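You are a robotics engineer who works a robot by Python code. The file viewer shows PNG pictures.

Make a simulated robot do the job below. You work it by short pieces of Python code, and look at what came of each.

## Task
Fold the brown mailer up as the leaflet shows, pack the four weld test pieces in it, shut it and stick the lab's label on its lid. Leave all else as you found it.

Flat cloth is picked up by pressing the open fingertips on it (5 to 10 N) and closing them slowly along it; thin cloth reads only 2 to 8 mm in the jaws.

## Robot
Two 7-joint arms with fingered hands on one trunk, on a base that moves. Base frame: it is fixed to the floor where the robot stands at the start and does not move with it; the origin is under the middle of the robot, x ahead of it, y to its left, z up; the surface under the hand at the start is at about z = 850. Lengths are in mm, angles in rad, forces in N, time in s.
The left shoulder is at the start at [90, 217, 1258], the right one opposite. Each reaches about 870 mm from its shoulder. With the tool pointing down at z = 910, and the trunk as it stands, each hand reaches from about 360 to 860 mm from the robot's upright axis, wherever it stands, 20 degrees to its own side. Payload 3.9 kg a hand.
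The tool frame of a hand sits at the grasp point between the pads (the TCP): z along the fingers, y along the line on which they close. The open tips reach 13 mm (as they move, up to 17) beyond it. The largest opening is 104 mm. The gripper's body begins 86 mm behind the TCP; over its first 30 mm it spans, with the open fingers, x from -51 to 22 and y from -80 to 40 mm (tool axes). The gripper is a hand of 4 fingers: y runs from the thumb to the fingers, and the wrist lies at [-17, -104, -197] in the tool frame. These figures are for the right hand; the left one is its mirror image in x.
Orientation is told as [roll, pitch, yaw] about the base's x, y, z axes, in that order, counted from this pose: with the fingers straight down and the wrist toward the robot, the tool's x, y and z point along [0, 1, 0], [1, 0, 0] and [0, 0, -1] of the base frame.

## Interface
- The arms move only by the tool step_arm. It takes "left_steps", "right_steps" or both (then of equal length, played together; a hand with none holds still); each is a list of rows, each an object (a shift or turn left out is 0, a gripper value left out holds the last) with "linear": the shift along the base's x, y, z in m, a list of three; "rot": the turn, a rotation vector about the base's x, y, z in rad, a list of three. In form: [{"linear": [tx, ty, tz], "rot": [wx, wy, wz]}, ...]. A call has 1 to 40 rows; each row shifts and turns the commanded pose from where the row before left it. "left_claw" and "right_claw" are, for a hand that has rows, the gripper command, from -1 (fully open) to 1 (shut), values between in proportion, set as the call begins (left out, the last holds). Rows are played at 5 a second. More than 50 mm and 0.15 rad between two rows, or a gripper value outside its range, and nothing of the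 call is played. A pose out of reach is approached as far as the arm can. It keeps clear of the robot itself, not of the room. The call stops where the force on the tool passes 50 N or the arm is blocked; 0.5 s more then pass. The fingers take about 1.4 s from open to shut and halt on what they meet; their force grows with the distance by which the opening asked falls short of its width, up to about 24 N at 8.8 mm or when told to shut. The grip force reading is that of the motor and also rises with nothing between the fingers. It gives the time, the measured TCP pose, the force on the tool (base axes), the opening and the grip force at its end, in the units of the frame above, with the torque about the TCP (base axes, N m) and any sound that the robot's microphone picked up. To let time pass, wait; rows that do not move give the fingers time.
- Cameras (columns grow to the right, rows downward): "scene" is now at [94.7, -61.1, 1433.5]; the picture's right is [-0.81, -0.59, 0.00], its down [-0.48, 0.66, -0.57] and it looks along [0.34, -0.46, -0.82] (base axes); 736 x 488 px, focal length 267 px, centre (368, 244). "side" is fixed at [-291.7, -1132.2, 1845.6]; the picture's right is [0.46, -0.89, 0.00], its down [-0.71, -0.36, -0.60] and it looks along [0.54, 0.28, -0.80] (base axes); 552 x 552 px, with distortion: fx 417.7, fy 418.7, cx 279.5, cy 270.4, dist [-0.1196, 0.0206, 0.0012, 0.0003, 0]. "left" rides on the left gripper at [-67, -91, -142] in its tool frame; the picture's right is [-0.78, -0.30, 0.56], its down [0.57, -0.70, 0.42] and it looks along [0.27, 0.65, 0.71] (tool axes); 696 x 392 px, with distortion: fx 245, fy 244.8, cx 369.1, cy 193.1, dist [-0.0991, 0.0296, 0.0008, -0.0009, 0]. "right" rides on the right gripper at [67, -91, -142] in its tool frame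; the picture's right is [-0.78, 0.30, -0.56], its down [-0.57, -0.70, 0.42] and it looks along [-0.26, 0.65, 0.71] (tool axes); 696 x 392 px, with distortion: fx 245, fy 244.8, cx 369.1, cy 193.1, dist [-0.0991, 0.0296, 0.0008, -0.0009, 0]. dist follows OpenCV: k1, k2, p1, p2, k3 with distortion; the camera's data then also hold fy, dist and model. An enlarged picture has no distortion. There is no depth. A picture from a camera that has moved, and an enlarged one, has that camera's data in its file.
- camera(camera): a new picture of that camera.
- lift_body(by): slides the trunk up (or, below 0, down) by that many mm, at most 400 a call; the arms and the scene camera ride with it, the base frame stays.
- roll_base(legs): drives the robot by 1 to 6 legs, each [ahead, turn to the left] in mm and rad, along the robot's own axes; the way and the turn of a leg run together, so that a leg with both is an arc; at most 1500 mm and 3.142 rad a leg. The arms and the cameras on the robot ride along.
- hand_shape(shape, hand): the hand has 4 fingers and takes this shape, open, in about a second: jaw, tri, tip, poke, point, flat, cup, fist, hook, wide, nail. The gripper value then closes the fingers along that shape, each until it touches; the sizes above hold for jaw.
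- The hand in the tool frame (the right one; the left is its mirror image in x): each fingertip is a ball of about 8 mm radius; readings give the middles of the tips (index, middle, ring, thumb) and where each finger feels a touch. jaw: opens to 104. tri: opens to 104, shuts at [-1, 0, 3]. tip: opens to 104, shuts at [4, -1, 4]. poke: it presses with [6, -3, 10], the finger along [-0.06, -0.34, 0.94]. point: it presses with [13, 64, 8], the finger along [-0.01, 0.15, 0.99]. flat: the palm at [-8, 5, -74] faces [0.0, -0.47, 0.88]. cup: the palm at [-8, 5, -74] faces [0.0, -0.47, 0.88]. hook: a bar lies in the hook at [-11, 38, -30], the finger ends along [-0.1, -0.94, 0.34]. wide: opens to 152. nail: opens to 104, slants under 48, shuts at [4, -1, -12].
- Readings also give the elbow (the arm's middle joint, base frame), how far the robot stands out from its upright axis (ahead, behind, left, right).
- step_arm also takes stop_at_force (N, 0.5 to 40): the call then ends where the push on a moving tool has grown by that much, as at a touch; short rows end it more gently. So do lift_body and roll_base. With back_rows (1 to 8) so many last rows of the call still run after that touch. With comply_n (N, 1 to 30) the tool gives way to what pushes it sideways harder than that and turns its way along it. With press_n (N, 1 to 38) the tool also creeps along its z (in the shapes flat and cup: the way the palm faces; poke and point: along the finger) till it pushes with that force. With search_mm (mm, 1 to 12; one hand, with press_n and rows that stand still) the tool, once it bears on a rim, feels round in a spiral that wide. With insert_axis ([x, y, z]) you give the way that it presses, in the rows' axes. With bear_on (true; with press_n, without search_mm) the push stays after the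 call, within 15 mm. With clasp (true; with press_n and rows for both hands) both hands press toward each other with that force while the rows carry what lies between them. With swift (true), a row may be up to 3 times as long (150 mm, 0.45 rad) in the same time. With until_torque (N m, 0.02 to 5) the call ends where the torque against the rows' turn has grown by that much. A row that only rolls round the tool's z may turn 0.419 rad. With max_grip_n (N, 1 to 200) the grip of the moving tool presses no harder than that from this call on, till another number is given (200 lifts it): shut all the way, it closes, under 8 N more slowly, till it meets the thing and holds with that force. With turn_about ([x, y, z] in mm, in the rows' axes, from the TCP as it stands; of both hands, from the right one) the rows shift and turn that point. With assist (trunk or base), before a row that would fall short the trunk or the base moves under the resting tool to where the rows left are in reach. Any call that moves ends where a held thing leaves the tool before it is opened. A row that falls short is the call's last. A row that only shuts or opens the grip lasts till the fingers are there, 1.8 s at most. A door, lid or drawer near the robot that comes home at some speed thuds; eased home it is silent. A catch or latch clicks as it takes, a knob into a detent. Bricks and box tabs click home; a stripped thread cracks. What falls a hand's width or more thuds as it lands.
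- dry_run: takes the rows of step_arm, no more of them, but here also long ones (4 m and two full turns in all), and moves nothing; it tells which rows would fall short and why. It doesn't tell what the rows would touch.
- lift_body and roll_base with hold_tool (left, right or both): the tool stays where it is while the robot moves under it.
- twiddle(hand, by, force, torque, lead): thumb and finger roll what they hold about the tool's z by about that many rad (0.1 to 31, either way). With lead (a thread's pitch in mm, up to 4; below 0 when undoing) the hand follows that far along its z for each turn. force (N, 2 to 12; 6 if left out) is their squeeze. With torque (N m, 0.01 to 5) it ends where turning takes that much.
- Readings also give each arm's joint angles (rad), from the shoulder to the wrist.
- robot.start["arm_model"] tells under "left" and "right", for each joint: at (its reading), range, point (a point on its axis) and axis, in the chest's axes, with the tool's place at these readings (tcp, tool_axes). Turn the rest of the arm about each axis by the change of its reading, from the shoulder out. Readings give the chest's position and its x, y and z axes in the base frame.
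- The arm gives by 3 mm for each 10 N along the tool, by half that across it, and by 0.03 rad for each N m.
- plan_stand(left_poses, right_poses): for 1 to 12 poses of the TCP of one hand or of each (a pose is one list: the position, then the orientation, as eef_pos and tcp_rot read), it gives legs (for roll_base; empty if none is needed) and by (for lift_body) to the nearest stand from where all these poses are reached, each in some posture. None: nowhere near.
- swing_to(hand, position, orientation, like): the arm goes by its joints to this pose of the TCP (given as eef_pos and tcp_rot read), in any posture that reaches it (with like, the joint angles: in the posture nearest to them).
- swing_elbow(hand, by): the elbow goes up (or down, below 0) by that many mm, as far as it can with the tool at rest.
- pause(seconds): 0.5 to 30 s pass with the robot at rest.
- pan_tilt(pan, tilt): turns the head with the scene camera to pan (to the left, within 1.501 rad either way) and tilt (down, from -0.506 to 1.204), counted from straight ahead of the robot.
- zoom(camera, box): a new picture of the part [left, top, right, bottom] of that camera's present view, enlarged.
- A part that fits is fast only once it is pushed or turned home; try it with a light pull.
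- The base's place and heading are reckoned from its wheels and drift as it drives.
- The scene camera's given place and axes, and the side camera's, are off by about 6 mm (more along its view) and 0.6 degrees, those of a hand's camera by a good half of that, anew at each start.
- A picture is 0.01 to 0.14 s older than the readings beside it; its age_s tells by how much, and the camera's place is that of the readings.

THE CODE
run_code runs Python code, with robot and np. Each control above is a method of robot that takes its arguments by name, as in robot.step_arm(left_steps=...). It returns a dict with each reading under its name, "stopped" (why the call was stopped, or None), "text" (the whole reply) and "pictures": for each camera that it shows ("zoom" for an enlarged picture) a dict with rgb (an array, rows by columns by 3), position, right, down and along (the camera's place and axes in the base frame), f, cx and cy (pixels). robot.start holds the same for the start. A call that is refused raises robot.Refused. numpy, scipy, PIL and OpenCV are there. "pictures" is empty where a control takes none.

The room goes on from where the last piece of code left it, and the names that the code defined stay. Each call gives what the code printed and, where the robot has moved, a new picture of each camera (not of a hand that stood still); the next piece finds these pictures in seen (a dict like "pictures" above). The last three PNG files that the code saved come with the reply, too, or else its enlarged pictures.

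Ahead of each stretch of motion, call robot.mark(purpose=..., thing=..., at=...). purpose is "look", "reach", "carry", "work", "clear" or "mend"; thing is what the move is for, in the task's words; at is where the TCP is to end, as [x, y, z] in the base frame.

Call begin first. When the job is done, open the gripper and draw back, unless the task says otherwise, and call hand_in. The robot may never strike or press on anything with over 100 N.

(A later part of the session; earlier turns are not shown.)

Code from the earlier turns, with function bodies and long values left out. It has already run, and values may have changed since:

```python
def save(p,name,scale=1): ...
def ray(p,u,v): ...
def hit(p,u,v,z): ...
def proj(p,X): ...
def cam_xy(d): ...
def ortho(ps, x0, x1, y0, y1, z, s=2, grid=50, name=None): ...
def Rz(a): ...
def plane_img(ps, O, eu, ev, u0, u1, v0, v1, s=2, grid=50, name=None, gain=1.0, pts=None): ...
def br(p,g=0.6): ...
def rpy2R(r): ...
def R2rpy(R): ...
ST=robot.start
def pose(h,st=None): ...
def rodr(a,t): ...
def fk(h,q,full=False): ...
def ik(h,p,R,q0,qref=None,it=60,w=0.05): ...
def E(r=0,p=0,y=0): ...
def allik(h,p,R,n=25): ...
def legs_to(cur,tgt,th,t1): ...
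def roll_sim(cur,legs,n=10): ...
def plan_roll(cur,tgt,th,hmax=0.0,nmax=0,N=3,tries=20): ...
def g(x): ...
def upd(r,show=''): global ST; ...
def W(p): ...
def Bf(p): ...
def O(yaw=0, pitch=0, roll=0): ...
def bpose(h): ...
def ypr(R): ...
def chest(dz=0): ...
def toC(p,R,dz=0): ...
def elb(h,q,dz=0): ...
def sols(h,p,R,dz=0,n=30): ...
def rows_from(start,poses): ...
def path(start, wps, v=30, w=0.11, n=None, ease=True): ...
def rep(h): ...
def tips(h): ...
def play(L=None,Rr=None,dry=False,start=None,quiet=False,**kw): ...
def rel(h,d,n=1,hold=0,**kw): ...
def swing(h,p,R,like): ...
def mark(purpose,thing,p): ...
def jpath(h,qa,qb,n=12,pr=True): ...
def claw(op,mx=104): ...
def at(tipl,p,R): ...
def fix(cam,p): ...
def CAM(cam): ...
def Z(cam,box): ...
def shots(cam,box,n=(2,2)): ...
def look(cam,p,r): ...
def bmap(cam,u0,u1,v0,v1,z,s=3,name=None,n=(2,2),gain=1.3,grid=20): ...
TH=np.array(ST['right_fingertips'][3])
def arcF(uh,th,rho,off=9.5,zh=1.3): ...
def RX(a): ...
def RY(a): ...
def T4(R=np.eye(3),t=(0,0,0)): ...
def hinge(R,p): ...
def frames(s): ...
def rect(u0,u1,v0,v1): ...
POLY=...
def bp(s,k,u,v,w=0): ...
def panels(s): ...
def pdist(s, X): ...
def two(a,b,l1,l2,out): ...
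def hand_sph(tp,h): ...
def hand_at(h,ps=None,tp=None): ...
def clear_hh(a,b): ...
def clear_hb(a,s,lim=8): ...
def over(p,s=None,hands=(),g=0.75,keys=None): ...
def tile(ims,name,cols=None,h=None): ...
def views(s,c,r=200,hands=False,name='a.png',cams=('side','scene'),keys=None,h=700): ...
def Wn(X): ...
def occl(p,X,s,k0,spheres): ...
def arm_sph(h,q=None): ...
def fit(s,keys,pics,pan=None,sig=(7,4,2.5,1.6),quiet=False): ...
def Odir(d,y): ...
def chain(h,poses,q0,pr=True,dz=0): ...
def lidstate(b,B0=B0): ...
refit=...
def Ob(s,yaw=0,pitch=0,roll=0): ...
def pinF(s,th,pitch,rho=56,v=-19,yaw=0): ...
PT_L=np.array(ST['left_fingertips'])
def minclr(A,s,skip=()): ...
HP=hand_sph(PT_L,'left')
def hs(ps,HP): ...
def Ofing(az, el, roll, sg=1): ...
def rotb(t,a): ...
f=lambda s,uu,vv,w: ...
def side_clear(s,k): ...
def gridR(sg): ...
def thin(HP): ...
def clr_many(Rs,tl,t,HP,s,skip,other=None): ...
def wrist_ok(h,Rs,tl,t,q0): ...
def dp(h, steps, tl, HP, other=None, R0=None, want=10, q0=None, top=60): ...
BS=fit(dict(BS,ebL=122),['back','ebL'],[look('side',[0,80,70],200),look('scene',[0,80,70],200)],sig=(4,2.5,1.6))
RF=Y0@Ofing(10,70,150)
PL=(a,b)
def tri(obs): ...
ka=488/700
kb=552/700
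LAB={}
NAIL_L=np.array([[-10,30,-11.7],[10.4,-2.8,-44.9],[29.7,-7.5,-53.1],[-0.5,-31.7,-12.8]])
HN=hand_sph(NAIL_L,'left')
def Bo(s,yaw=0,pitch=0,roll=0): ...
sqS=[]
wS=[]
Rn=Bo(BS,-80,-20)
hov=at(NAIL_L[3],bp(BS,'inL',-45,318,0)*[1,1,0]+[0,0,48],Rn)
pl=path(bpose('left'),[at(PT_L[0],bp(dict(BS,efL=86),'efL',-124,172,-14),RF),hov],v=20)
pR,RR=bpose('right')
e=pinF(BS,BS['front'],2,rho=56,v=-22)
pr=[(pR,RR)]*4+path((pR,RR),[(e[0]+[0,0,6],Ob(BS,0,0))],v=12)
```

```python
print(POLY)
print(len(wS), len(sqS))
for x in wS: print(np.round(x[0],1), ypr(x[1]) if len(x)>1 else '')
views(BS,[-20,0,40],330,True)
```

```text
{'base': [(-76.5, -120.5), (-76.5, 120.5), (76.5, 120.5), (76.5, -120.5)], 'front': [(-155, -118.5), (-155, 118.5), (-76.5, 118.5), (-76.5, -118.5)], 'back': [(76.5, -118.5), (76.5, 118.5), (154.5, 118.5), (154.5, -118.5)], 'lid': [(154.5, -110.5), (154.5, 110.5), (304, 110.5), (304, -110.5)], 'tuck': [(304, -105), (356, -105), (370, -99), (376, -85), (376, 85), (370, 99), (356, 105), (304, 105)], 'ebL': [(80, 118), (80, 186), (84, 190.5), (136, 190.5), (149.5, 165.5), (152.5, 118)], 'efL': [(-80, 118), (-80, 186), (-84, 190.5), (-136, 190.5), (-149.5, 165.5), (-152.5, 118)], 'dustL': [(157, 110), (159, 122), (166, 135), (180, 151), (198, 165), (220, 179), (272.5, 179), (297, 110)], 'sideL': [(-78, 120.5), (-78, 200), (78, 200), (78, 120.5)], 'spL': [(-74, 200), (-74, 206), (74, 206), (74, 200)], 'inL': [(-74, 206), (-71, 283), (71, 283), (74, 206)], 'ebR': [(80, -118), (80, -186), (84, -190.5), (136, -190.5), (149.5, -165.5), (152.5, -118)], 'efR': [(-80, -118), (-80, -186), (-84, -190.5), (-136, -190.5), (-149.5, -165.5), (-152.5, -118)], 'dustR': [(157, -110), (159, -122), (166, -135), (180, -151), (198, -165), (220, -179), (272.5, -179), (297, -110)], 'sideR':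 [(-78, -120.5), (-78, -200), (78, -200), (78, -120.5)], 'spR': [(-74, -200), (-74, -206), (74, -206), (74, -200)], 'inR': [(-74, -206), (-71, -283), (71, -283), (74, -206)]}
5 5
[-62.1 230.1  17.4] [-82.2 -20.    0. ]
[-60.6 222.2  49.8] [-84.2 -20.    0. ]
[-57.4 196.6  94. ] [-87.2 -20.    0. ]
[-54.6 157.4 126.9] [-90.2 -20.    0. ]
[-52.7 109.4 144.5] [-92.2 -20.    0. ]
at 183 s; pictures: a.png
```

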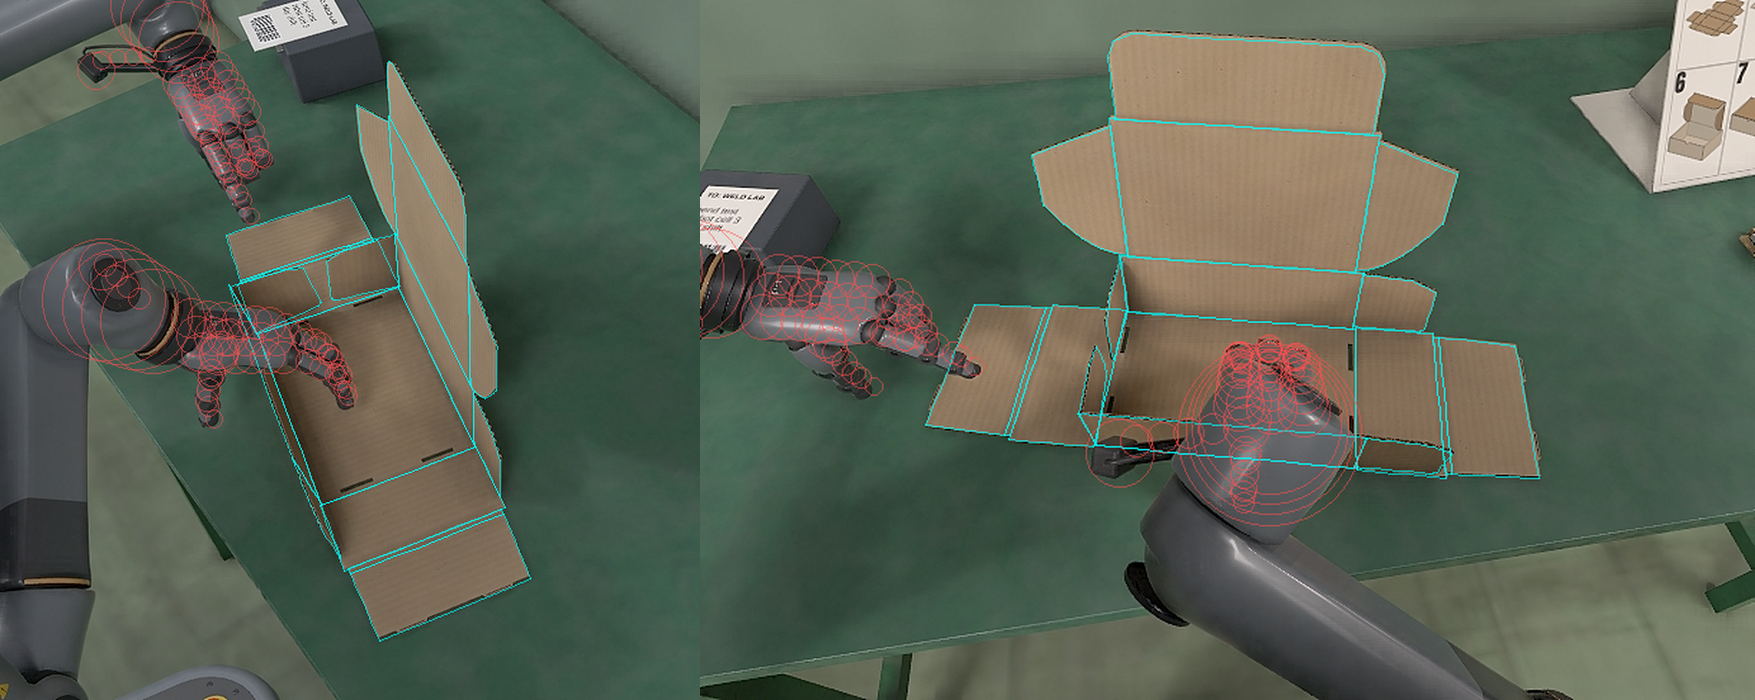

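```python
def tilt(s,a):
    d=76.5*(1-np.cos(np.radians(a))); y=np.radians(s['yaw'])
    return dict(s,pitch=a,z=76.5*np.sin(np.radians(a)),u=s['u']+d*np.cos(y),v=s['v']+d*np.sin(y))
def carry(ps,s0,s1,k='base'):
    T=frames(s1)[k]@np.linalg.inv(frames(s0)[k]); return (T[:3,:3]@ps[0]+T[:3,3],T[:3,:3]@ps[1])
print(NAIL_L, TH)
HNf=hand_sph(NAIL_L,'left')
for (p,R),q in zip(wS,sqS):
    print('th',(p+R@np.array(NAIL_L[3])).round(1),'idx',(p+R@np.array(NAIL_L[0])).round(1), 'mid',(p+R@np.array(NAIL_L[1])).round(1))
print(sqS[0])
s10=tilt(BS,10.5)
for dv in (36,24,12,0):
    ps=(wS[0][0]+[0,dv,0],wS[0][1]); print(dv,clear_hb(hs(ps,HNf),s10,12))
print(carry(bpose('right'),BS,s10)[0], pinF(BS,BS['front'],2,56,-22)[0])
print(np.array(ST['left_fingertips']))
```

```text
[[-10.   30.  -11.7]
 [ 10.4  -2.8 -44.9]
 [ 29.7  -7.5 -53.1]
 [ -0.5 -31.7 -12.8]] [  0.5 -31.7 -12.8]
th [-67.2 263.9  18.6] idx [-68.7 204.8  38.7] mid [-54.3 249.4  58.7]
th [-64.5 256.2  50.9] idx [-68.1 197.2  71. ] mid [-52.1 241.2  91. ]
th [-59.5 230.7  95.2] idx [-66.2 171.9 115.2] mid [-47.8 215.  135.2]
th [-55.  191.6 128.1] idx [-64.7 133.2 148.1] mid [-44.2 175.3 168.1]
th [-51.9 143.6 145.7] idx [-63.6  85.6 165.8] mid [-41.6 127.  185.7]
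{'u': -32.5, 'v': -3.8, 'yaw': -2.2, 'front': 86.9, 'back': 81.7, 'lid': 0, 'dustL': 10, 'tuck': 0, 'dustR': 0, 'ebL': 90.7, 'efL': 88, 'sideL': 7, 'inL': 8}
36 ['inL-idx 11', 'inL-idxtip 5', 'inL-thtip 11', 'table-th 11', 'table-thtip 11']
24 ['inL-idx 11', 'inL-idxtip 5', 'inL-th 6', 'inL-thtip -0', 'table-th 11', 'table-thtip 11']
12 ['spL-idxtip 10', 'inL-idx 12', 'inL-idxtip 5', 'inL-th -4', 'inL-thtip -4', 'table-th 11', 'table-thtip 11']
0 ['sideL-idx 12', 'sideL-idxtip 7', 'spL-idx 12', 'spL-idxtip 6', 'inL-idxtip 5', 'inL-th -8', 'inL-thtip -4', 'table-th 11', 'table-thtip 11']
[-99.1938791  -24.49611129  82.42012053] [-112.50924649  -22.72029996   59.47377475]
[[-11.9  58.7   2.7]
 [ 11.5  -4.7 -47.2]
 [ 29.6  -7.9 -53.8]
 [ -0.7 -56.1   3.5]]
at 183 s; pictures: none, as the robot has not moved
```

```python
THL=np.array(NAIL_L[3])
for pit in (-20,-25,-30,-35):
    R=O(-82.2,pit)
    for v in (300,285,275,264):
        ps=at(THL,[-67,v,10],R); q,ep,er=ik('left',*toC(*ps),np.array(ST['left_joint angles']),qref=np.array(ST['left_joint angles']))
        print(pit,v,ps[0].round(),clear_hb(hs(ps,HNf),s10,8),q.round(2),round(ep,1))
```

```text
-20 300 [-62. 266.   9.] ['inL-idx 3', 'inL-idxtip -3', 'table-th 3', 'table-thtip 2'] [-0.08  0.78  0.1   1.78  1.77 -1.49 -1.35] 0.0
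-20 285 [-62. 251.   9.] ['inL-idx 3', 'inL-idxtip -3', 'inL-thtip 5', 'table-th 3', 'table-thtip 2'] [-0.08  0.77  0.08  1.82  1.75 -1.47 -1.32] 0.0
-20 275 [-62. 241.   9.] ['sideL-idx 7', 'spL-idx 4', 'spL-idxtip 4', 'inL-idx 3', 'inL-idxtip -3', 'inL-th 3', 'inL-thtip 4', 'table-th 3', 'table-thtip 2'] [-0.09  0.76  0.07  1.84  1.74 -1.45 -1.3 ] 0.0
-20 264 [-62. 230.   9.] ['sideL-idx 3', 'sideL-idxtip 0', 'spL-idx 3', 'spL-idxtip -3', 'inL-idx 4', 'inL-idxtip -3', 'inL-th -1', 'inL-thtip 4', 'table-th 3', 'table-thtip 2'] [-0.09  0.75  0.05  1.86  1.72 -1.44 -1.28] 0.0
-25 300 [-62. 266.  12.] ['inL-idxtip 2', 'table-th 2', 'table-thtip 2'] [-0.07  0.75  0.13  1.73  1.84 -1.53 -1.39] 0.0
-25 285 [-62. 251.  12.] ['inL-idxtip 2', 'inL-thtip 5', 'table-th 2', 'table-thtip 2'] [-0.08  0.74  0.11  1.76  1.82 -1.5  -1.37] 0.0
-25 275 [-62. 241.  12.] ['inL-idxtip 2', 'inL-th 4', 'inL-thtip 4', 'table-th 2', 'table-thtip 2'] [-0.08  0.74  0.1   1.79  1.81 -1.48 -1.35] 0.0
-25 264 [-62. 230.  12.] ['sideL-idxtip 5', 'spL-idxtip 2', 'inL-idxtip 2', 'inL-th 1', 'inL-thtip 4', 'table-th 2', 'table-thtip 2'] [-0.09  0.73  0.09  1.81  1.79 -1.46 -1.34] 0.0
-30 300 [-62. 267.  15.] ['inL-idxtip 6', 'table-th -0', 'table-thtip 2'] [-0.07  0.73  0.16  1.67  1.9  -1.56 -1.44] 0.0
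-30 285 [-62. 252.  15.] ['inL-idxtip 6', 'inL-thtip 5', 'table-th -0', 'table-thtip 2'] [-0.07  0.71  0.15  1.71  1.88 -1.54 -1.42] 0.0
-30 275 [-62. 242.  15.] ['inL-idxtip 6', 'inL-th 4', 'inL-thtip 4', 'table-th -0', 'table-thtip 2'] [-0.08  0.71  0.13  1.73  1.87 -1.52 -1.4 ] 0.0
-30 264 [-62. 231.  15.] ['spL-idxtip 7', 'inL-idxtip 7', 'inL-th 3', 'inL-thtip 4', 'table-th -0', 'table-thtip 2'] [-0.08  0.7   0.12  1.76  1.86 -1.5  -1.39] 0.0
-35 300 [-62. 267.  18.] ['table-th -3', 'table-thtip 2'] [-0.05  0.7   0.19  1.61  1.96 -1.61 -1.48] 0.0
-35 285 [-62. 252.  18.] ['inL-thtip 5', 'table-th -3', 'table-thtip 2'] [-0.06  0.68  0.17  1.65  1.94 -1.58 -1.46] 0.0
-35 275 [-62. 242.  18.] ['inL-th 5', 'inL-thtip 4', 'table-th -3', 'table-thtip 2'] [-0.07  0.68  0.16  1.67  1.94 -1.56 -1.44] 0.0
-35 264 [-62. 231.  18.] ['inL-th 5', 'inL-thtip 4', 'table-th -3', 'table-thtip 2'] [-0.08  0.67  0.15  1.7   1.93 -1.54 -1.43] 0.0
at 183 s; pictures: none, as the robot has not moved
```

```python
Rin=O(-82.2,-26)
pre=at(THL,[-72,302,11.5],Rin)
tR=pinF(BS,BS['front'],2,56,-22)
mark('reach','mailer front wall and left side panel',tR[0])
L=path(bpose('left'),[pre],n=7); Rr=path(bpose('right'),[tR],n=2)
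play(L,Rr,left_claw=claw(46),right_claw=1)
g0=bpose('right')
Rr=[carry(g0,BS,tilt(BS,a)) for a in (2,5,8,10,10.5)]
mark('work','tip the mailer to get under its left side',Rr[-1][0])
play(None,Rr)
s10=tilt(BS,10.5)
views(s10,[-40,120,40],230,True)
save(Z('left',[100,40,600,360]),'b.png')
```

```text
> left_touch: [-, -, -, [2.0, -54.8, -10.3]]
left t=185 pos [-67.7 268.4  15.1] ypr [-82.4 -25.8   0.1] F [-0.  -0.9  1.2] T [ 0.04  0.01 -0.01] open 44.2 grip 0.1 q [-0.09  0.75  0.15  1.73  1.85 -1.54 -1.4 ]
right t=185 pos [-113.   -22.2   59.9] ypr [-1.9  2.1  0.3] F [0.9 0.3 0. ] T [ 0.   -0.02  0.02] open 48.4 grip 0.1 q [ 0.1   0.21 -1.04  2.19 -0.36 -1.77  1.02]
  > left_touch: [-, -, -, [1.4, -56.4, -10.1]]
  > right_touch: [-, -, -, [0.0, -8.1, 11.1]]
right t=187 pos [-100.1  -23.1   87.2] ypr [-1.9 12.5  0.4] F [-1.4  0.4  2. ] T [0.06 0.06 0.03] open 0.0 grip 0.7 q [ 0.24  0.12 -0.9   2.17 -0.11 -1.97  0.96]
at 187 s; pictures: scene, right, left, side, a.png, b.png
```

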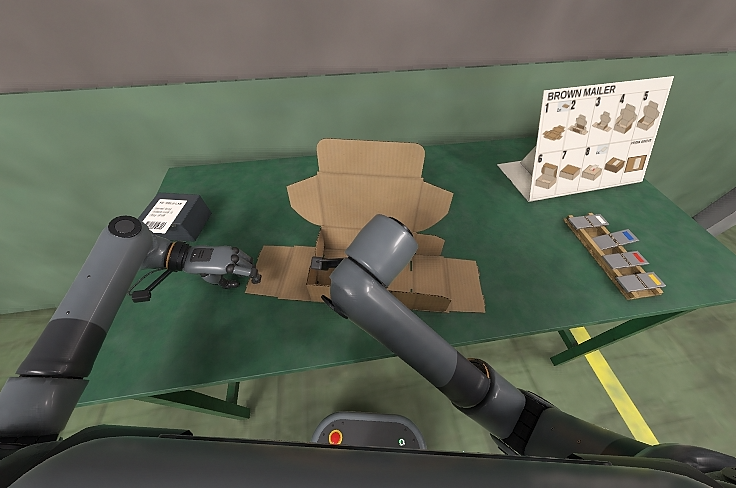

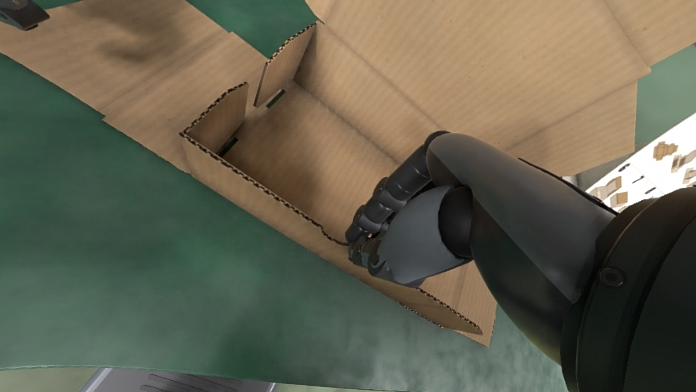

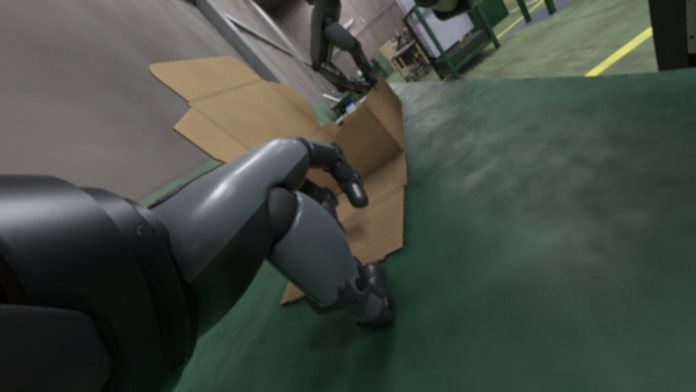

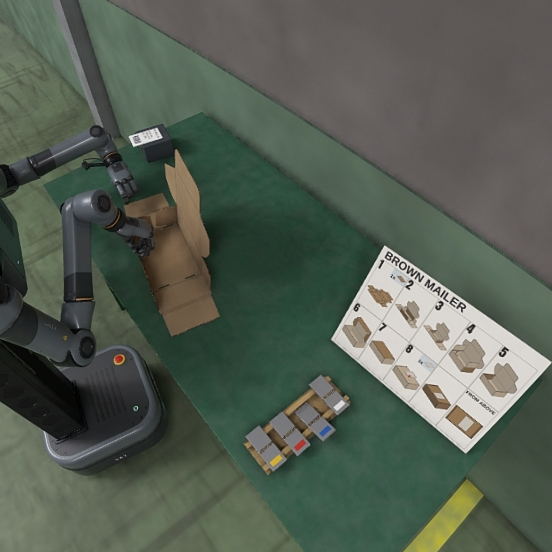

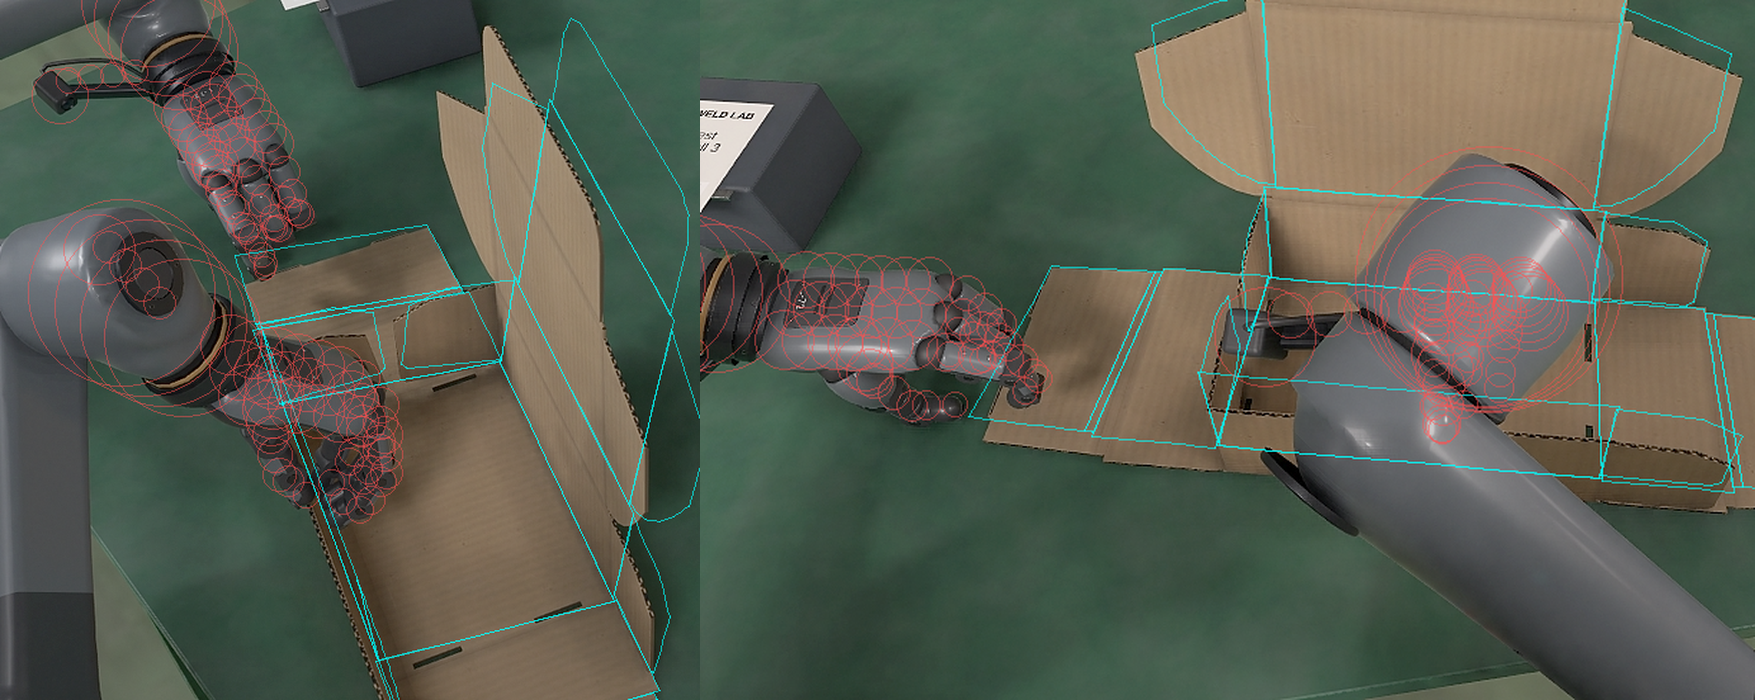

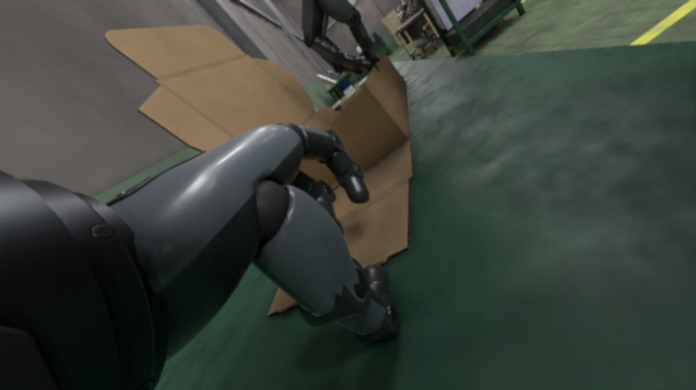

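```python
mark('mend','mailer front wall',tR[0])
p,R=bpose('right')
Rr=path((p,R),[(p+[-3,0,6],O(-2,9)),(np.array([-114.,-22.7,90]),tR[1])],n=4)
Rin=O(-82.2,-22); pre=at(THL,[-72,300,12],Rin)
play(path(bpose('left'),[pre],n=4),Rr,right_claw=claw(44),max_grip_n=200)
print(tips('right').round(1))
refit(['u','v','yaw','front'],hands=True)
print(BS)
```

```text
left t=189 pos [-67.  265.7  11.8] ypr [-82.4 -21.9  -0.2] F [-0.8 -0.4  0.3] T [ 0.01  0.02 -0.04] open 45.4 grip 0.1 q [-0.09  0.77  0.12  1.77  1.8  -1.51 -1.37]
right t=189 pos [-113.2  -22.5   91. ] ypr [-2.4  1.7  0.1] F [0.1 0.4 0.8] T [ 0.03 -0.02 -0.02] open 42.9 grip 0.1 q [ 0.21  0.24 -1.06  2.25 -0.29 -1.88  1.08]
[[ -84.1  -15.2   86.5]
 [ -83.1  -34.7   85.7]
 [ -84.3  -55.8   90.2]
 [-144.   -21.3   89.1]]
{'u': -32.7, 'v': -4.0, 'yaw': -2.2, 'front': 89.5} n 1416 med 0.7
{'u': -32.7, 'v': -4.0, 'yaw': -2.2, 'front': 89.5, 'back': 81.6, 'lid': 0, 'dustL': 10, 'tuck': 0, 'dustR': 0, 'ebL': 90.6, 'efL': 87.3}
at 189 s; pictures: scene, right, left, side, a.png
```

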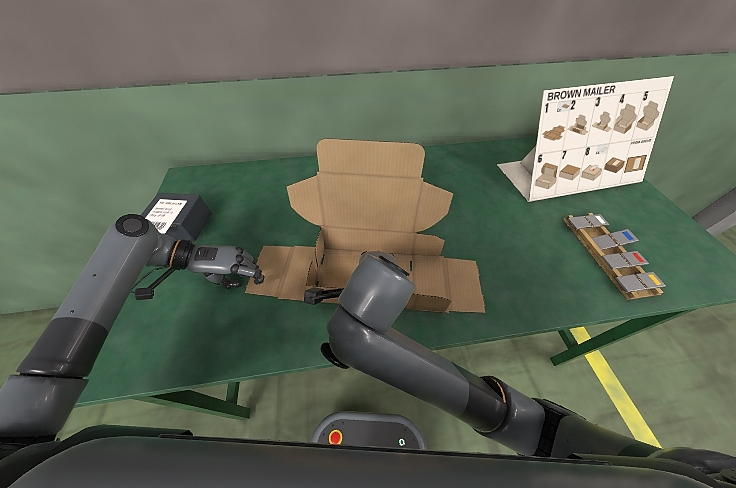

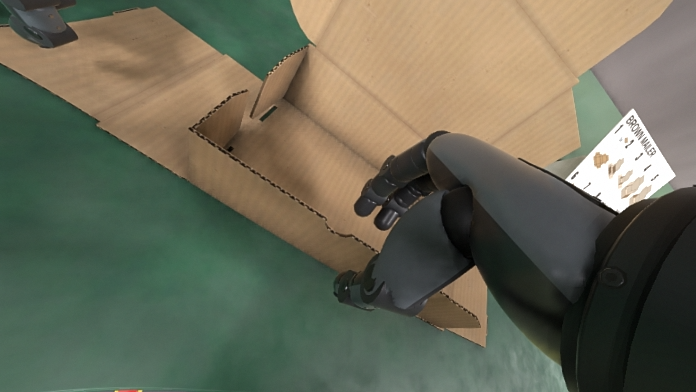

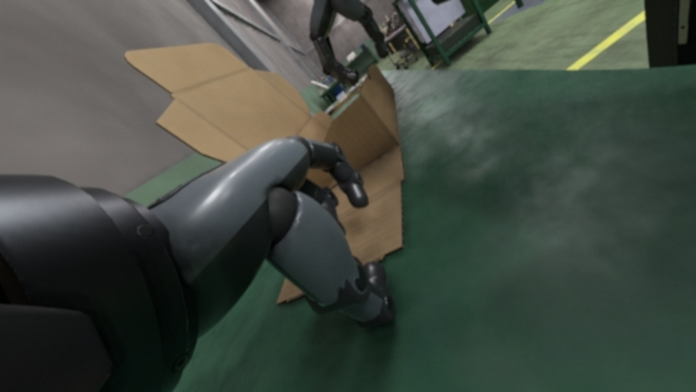

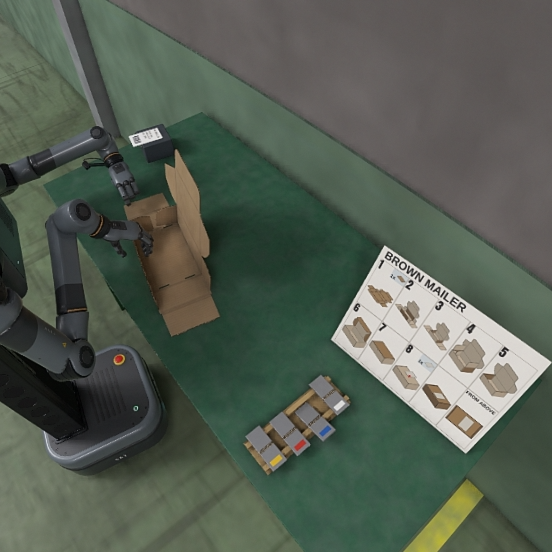

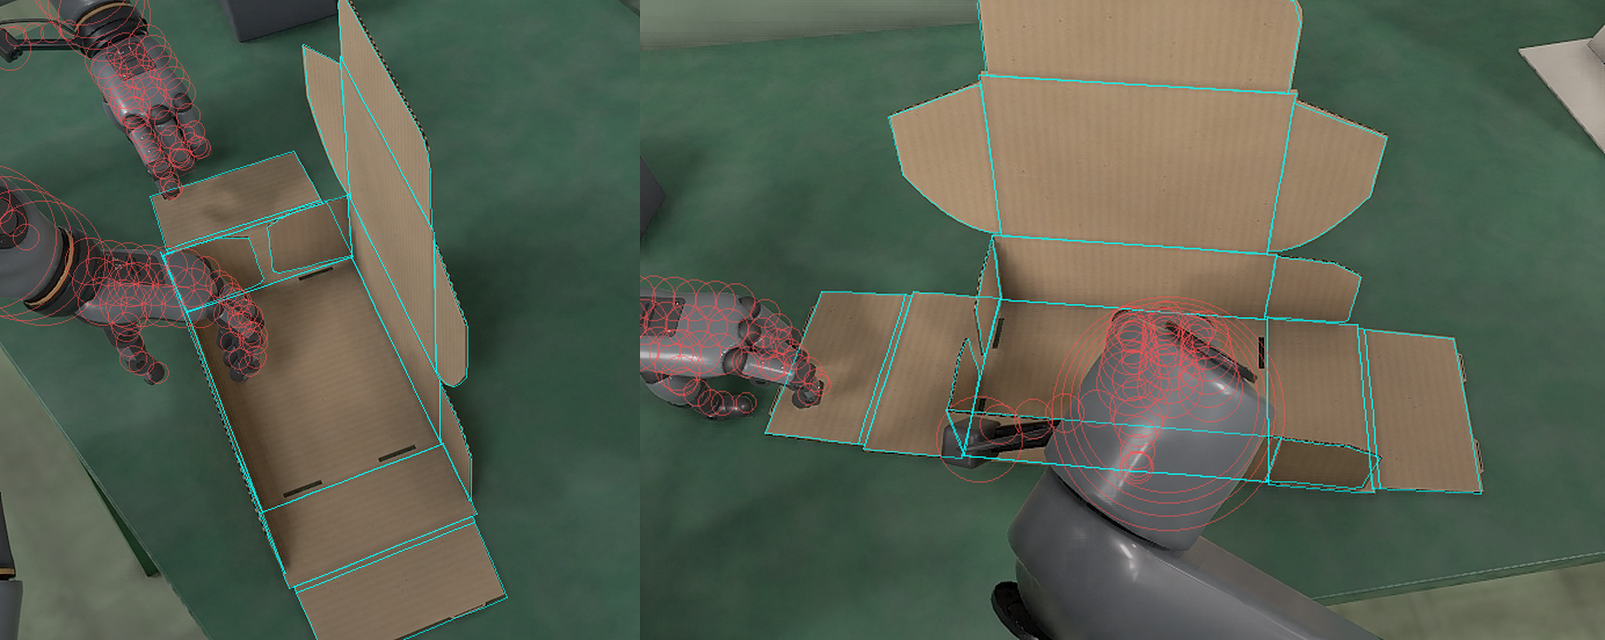

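```python
BS['front']=87
tR=pinF(BS,BS['front'],2,56,-22)
mark('reach','mailer front wall',tR[0])
play(None,path(bpose('right'),[tR],n=3),right_claw=claw(24))
r=upd(robot.step_arm(right_steps=[{'linear':[0,0,0]}],right_claw=1)); rep('right')
if ST['right_grip_force']>10:
    g0=bpose('right')
    Rr=[carry(g0,BS,tilt(BS,a)) for a in (2,5,8,10,10.5)]
    mark('work','tip the mailer to get under its left side',Rr[-1][0])
    play(None,Rr)
s10=tilt(BS,10.5)
views(s10,[-40,120,40],230,True)
save(Z('left',[200,80,520,360]),'b.png')
```

```text
right t=190 pos [-110.8  -23.8   60. ] ypr [-2.4  2.2 -0.4] F [-0.5  0.5  0.1] T [-0.01 -0.01  0.  ] open 25.3 grip 0.0 q [ 0.18  0.28 -1.08  2.2  -0.28 -1.8   1.11]
  > right_touch: [[7.2, 0.4, 3.9], [-10.4, 0.7, 5.0], [-28.6, -0.5, 0.9], [-1.5, -1.0, 2.0]]
right t=191 pos [-110.8  -23.6   60.3] ypr [-2.3  2.  -0.4] F [-0.4  0.6  0.3] T [-0.01 -0.04  0.07] open 0.3 grip 24.4 q [ 0.19  0.28 -1.08  2.2  -0.28 -1.8   1.11]
  > left_touch: [[-11.3, 25.6, -4.1], -, -, -]
  > right_touch: [[8.3, 1.3, 4.9], [-10.8, 0.1, 3.8], [-28.9, -0.5, 0.1], [0.2, -1.7, 2.0]]
right t=193 pos [-96.2 -24.6  86.6] ypr [-1.9 12.7 -0.3] F [-1.   0.9 -0.7] T [ 0.05 -0.04  0.03] open 0.3 grip 23.8 q [ 0.32  0.22 -0.94  2.18  0.02 -1.97  1.09]
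at 193 s; pictures: scene, right, side, a.png, b.png
```

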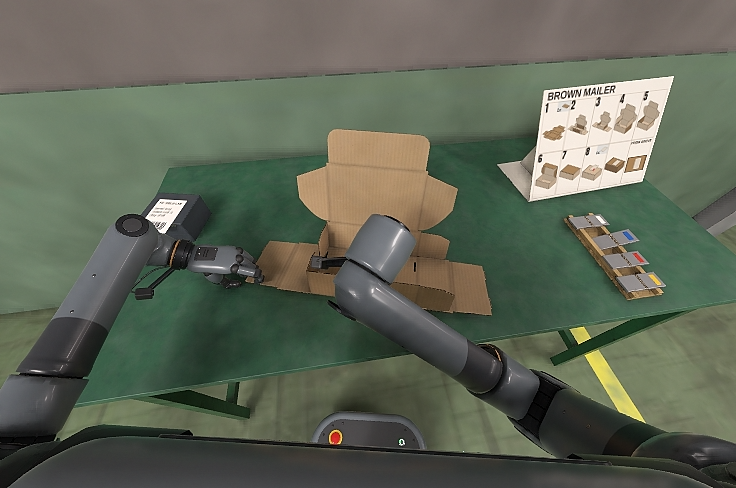

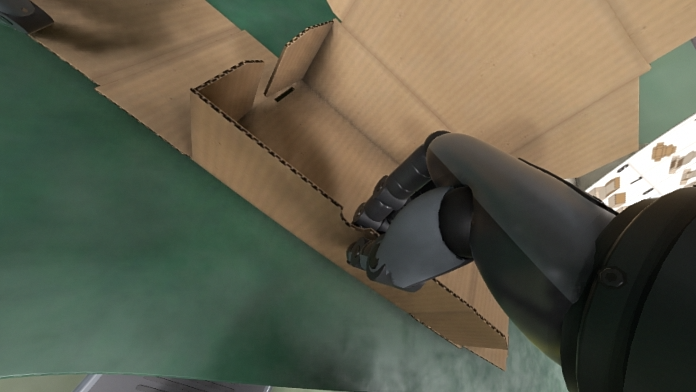

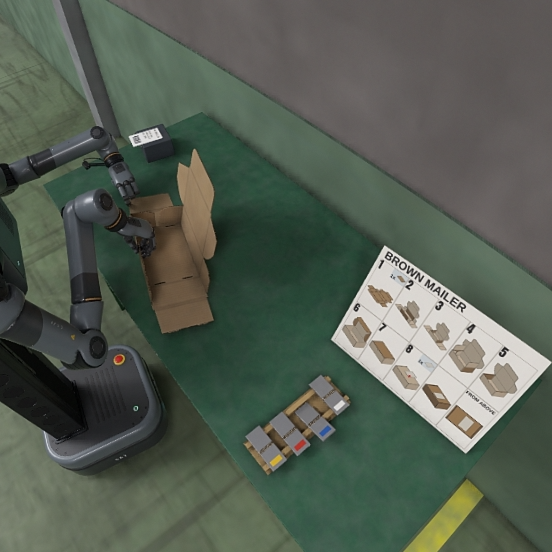

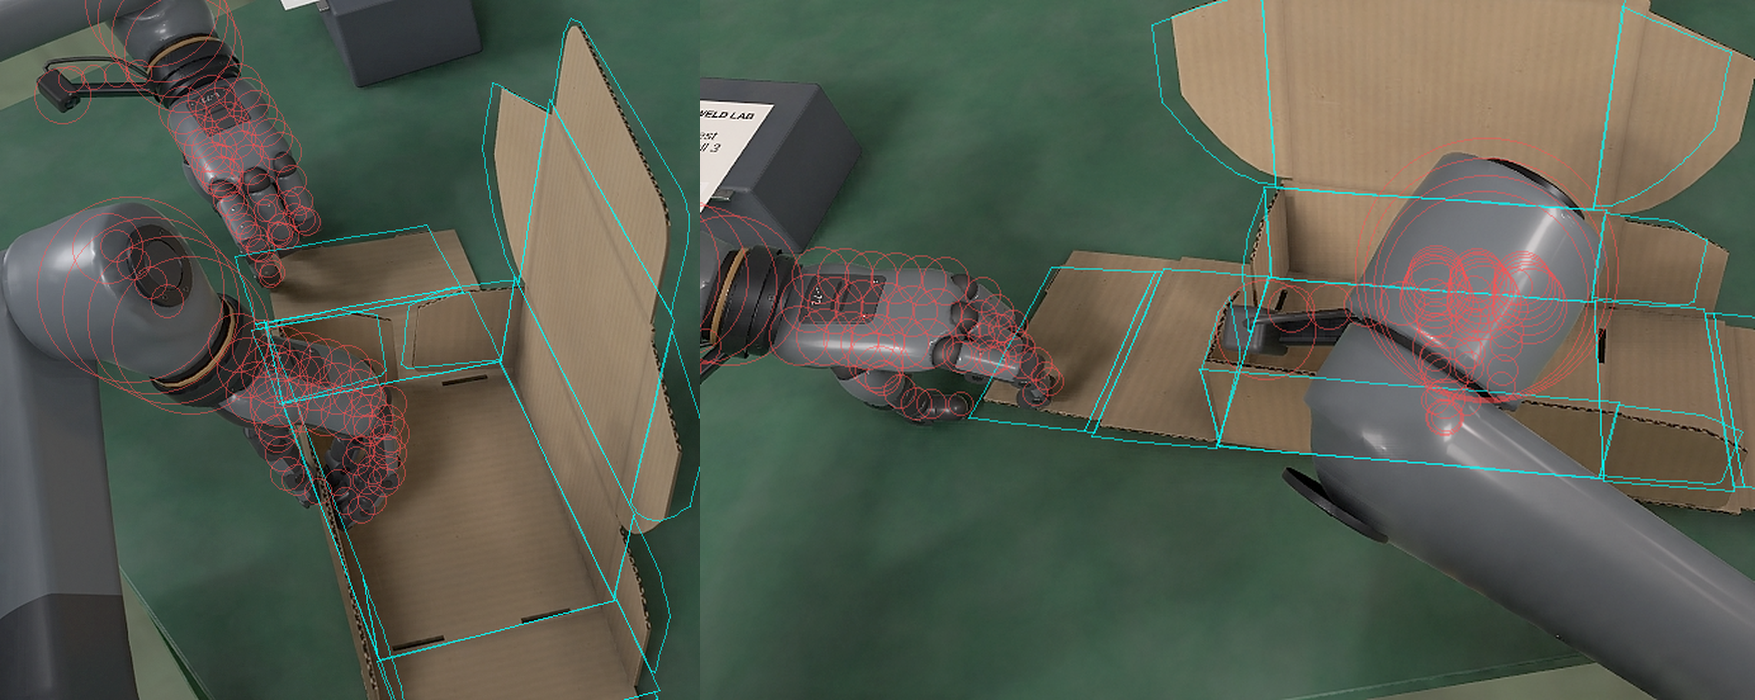

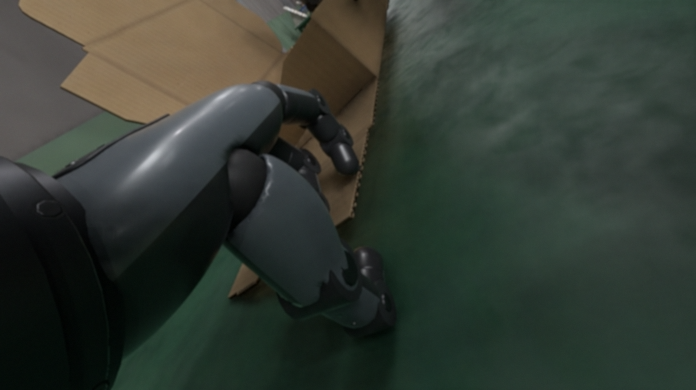

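```python
s=dict(s10,yaw=-6,v=-12,u=-27,sideL=0,inL=0,sideR=0,roll=0)
pics=[look(k,[0,0,60],330) for k in ('side','scene')]
s=fit(s,['u','v','yaw','pitch','z','roll','back','front'],pics,sig=(12,7,4,2.5))
s=fit(s,['u','v','yaw','pitch','z','roll','back','front','sideL','sideR','efL','ebL','dustL'],pics,sig=(4,2.5,1.6))
tile([over(p,s,[hand_at('left')]) for p in pics],'a.png',2,h=700)
sT=s
print([bp(sT,'inL',u,283).round(1) for u in (-71,-45,0,71)]); print(tips('left').round(1))
print([bp(sT,'base',u,v).round(1) for u in (-76.5,76.5) for v in (-120,120)])
tile([over(Z('left',[200,80,520,360]),sT)],'b.png')
```

```text
{'u': -33.3, 'v': -9.4, 'yaw': -6.2, 'pitch': 9.1, 'z': 17.6, 'roll': -1.2, 'back': 81.9, 'front': 90.0} n 1372 med 0.6
{'u': -33.6, 'v': -9.3, 'yaw': -6.3, 'pitch': 8.8, 'z': 17.5, 'roll': -1.2, 'back': 81.6, 'front': 91.0, 'sideL': -0.3, 'sideR': 0.3, 'efL': 84.7, 'ebL': 90.6, 'dustL': 11.3} n 1339 med 0.4
[array([-73.3, 279.7,  23. ]), array([-47.8, 276.9,  19. ]), array([ -3.6, 272. ,  12.1]), array([ 66.2, 264.3,   1.2])]
[[-73.4 241.7  34.1]
 [-58.2 289.1  52.9]
 [-41.  296.8  58.9]
 [-72.  300.4  11.2]]
[array([-121.5, -120.3,   33. ]), array([-96. , 118.3,  28. ]), array([  28.8, -136.9,    9.6]), array([ 54.3, 101.7,   4.6])]
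at 193 s; pictures: a.png, b.png
```

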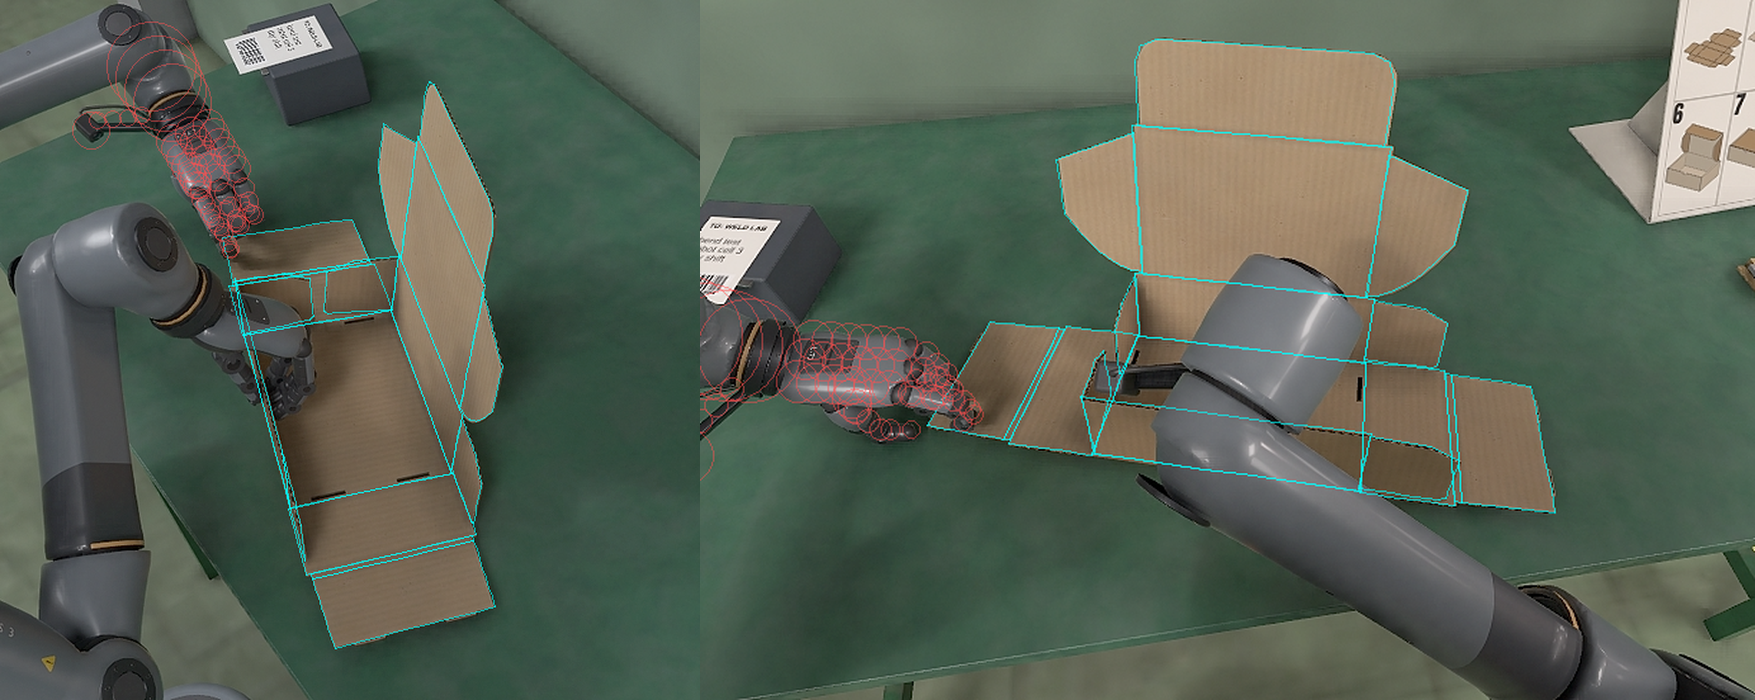

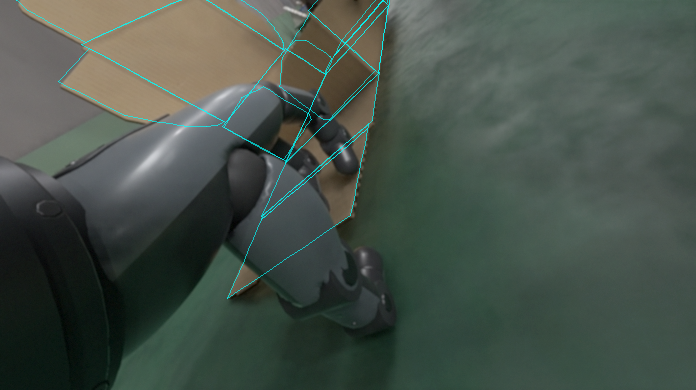

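```python
Rin=O(-84,-22)
w=[at(THL,[-60,294,11.5],Rin),at(THL,[-58,275,11.7],Rin),at(THL,[-59,261,12.3],Rin)]
mark('reach','under the left side panel',w[-1][0])
p,R=bpose('right')
play(path(bpose('left'),w,n=6),path((p,R),[(p+[0,0,2],R)],n=2),stop_at_force=6)
print(tips('left').round(1))
save(Z('left',[200,80,520,360]),'b.png')
views(sT,[-50,230,20],120,False)
```

```text
> left_touch: [[-13.6, 24.5, -4.2], -, -, -]
  > right_touch: [[7.7, 1.4, 3.4], [-10.7, 0.1, 4.2], [-29.3, -0.9, 0.2], [0.1, -2.7, 1.7]]
left t=195 pos [-55.2 227.2  11.7] ypr [-84.  -22.2  -0.2] F [0.6 0.4 0.2] T [-0.02  0.02 -0.02] open 45.6 grip 0.1 q [-0.04  0.74  0.04  1.8   1.75 -1.48 -1.32]
right t=195 pos [-97.8 -23.7  87.5] ypr [-2.1 12.7 -0.3] F [ 0.3 -0.4  0.1] T [ 0.02 -0.03 -0.03] open 0.3 grip 23.8 q [ 0.33  0.22 -0.94  2.18  0.02 -1.98  1.09]
[[-62.6 203.2  34. ]
 [-46.  250.1  52.7]
 [-28.5 257.3  58.7]
 [-59.5 261.8  11.1]]
at 195 s; pictures: scene, left, side, b.png, a.png
```

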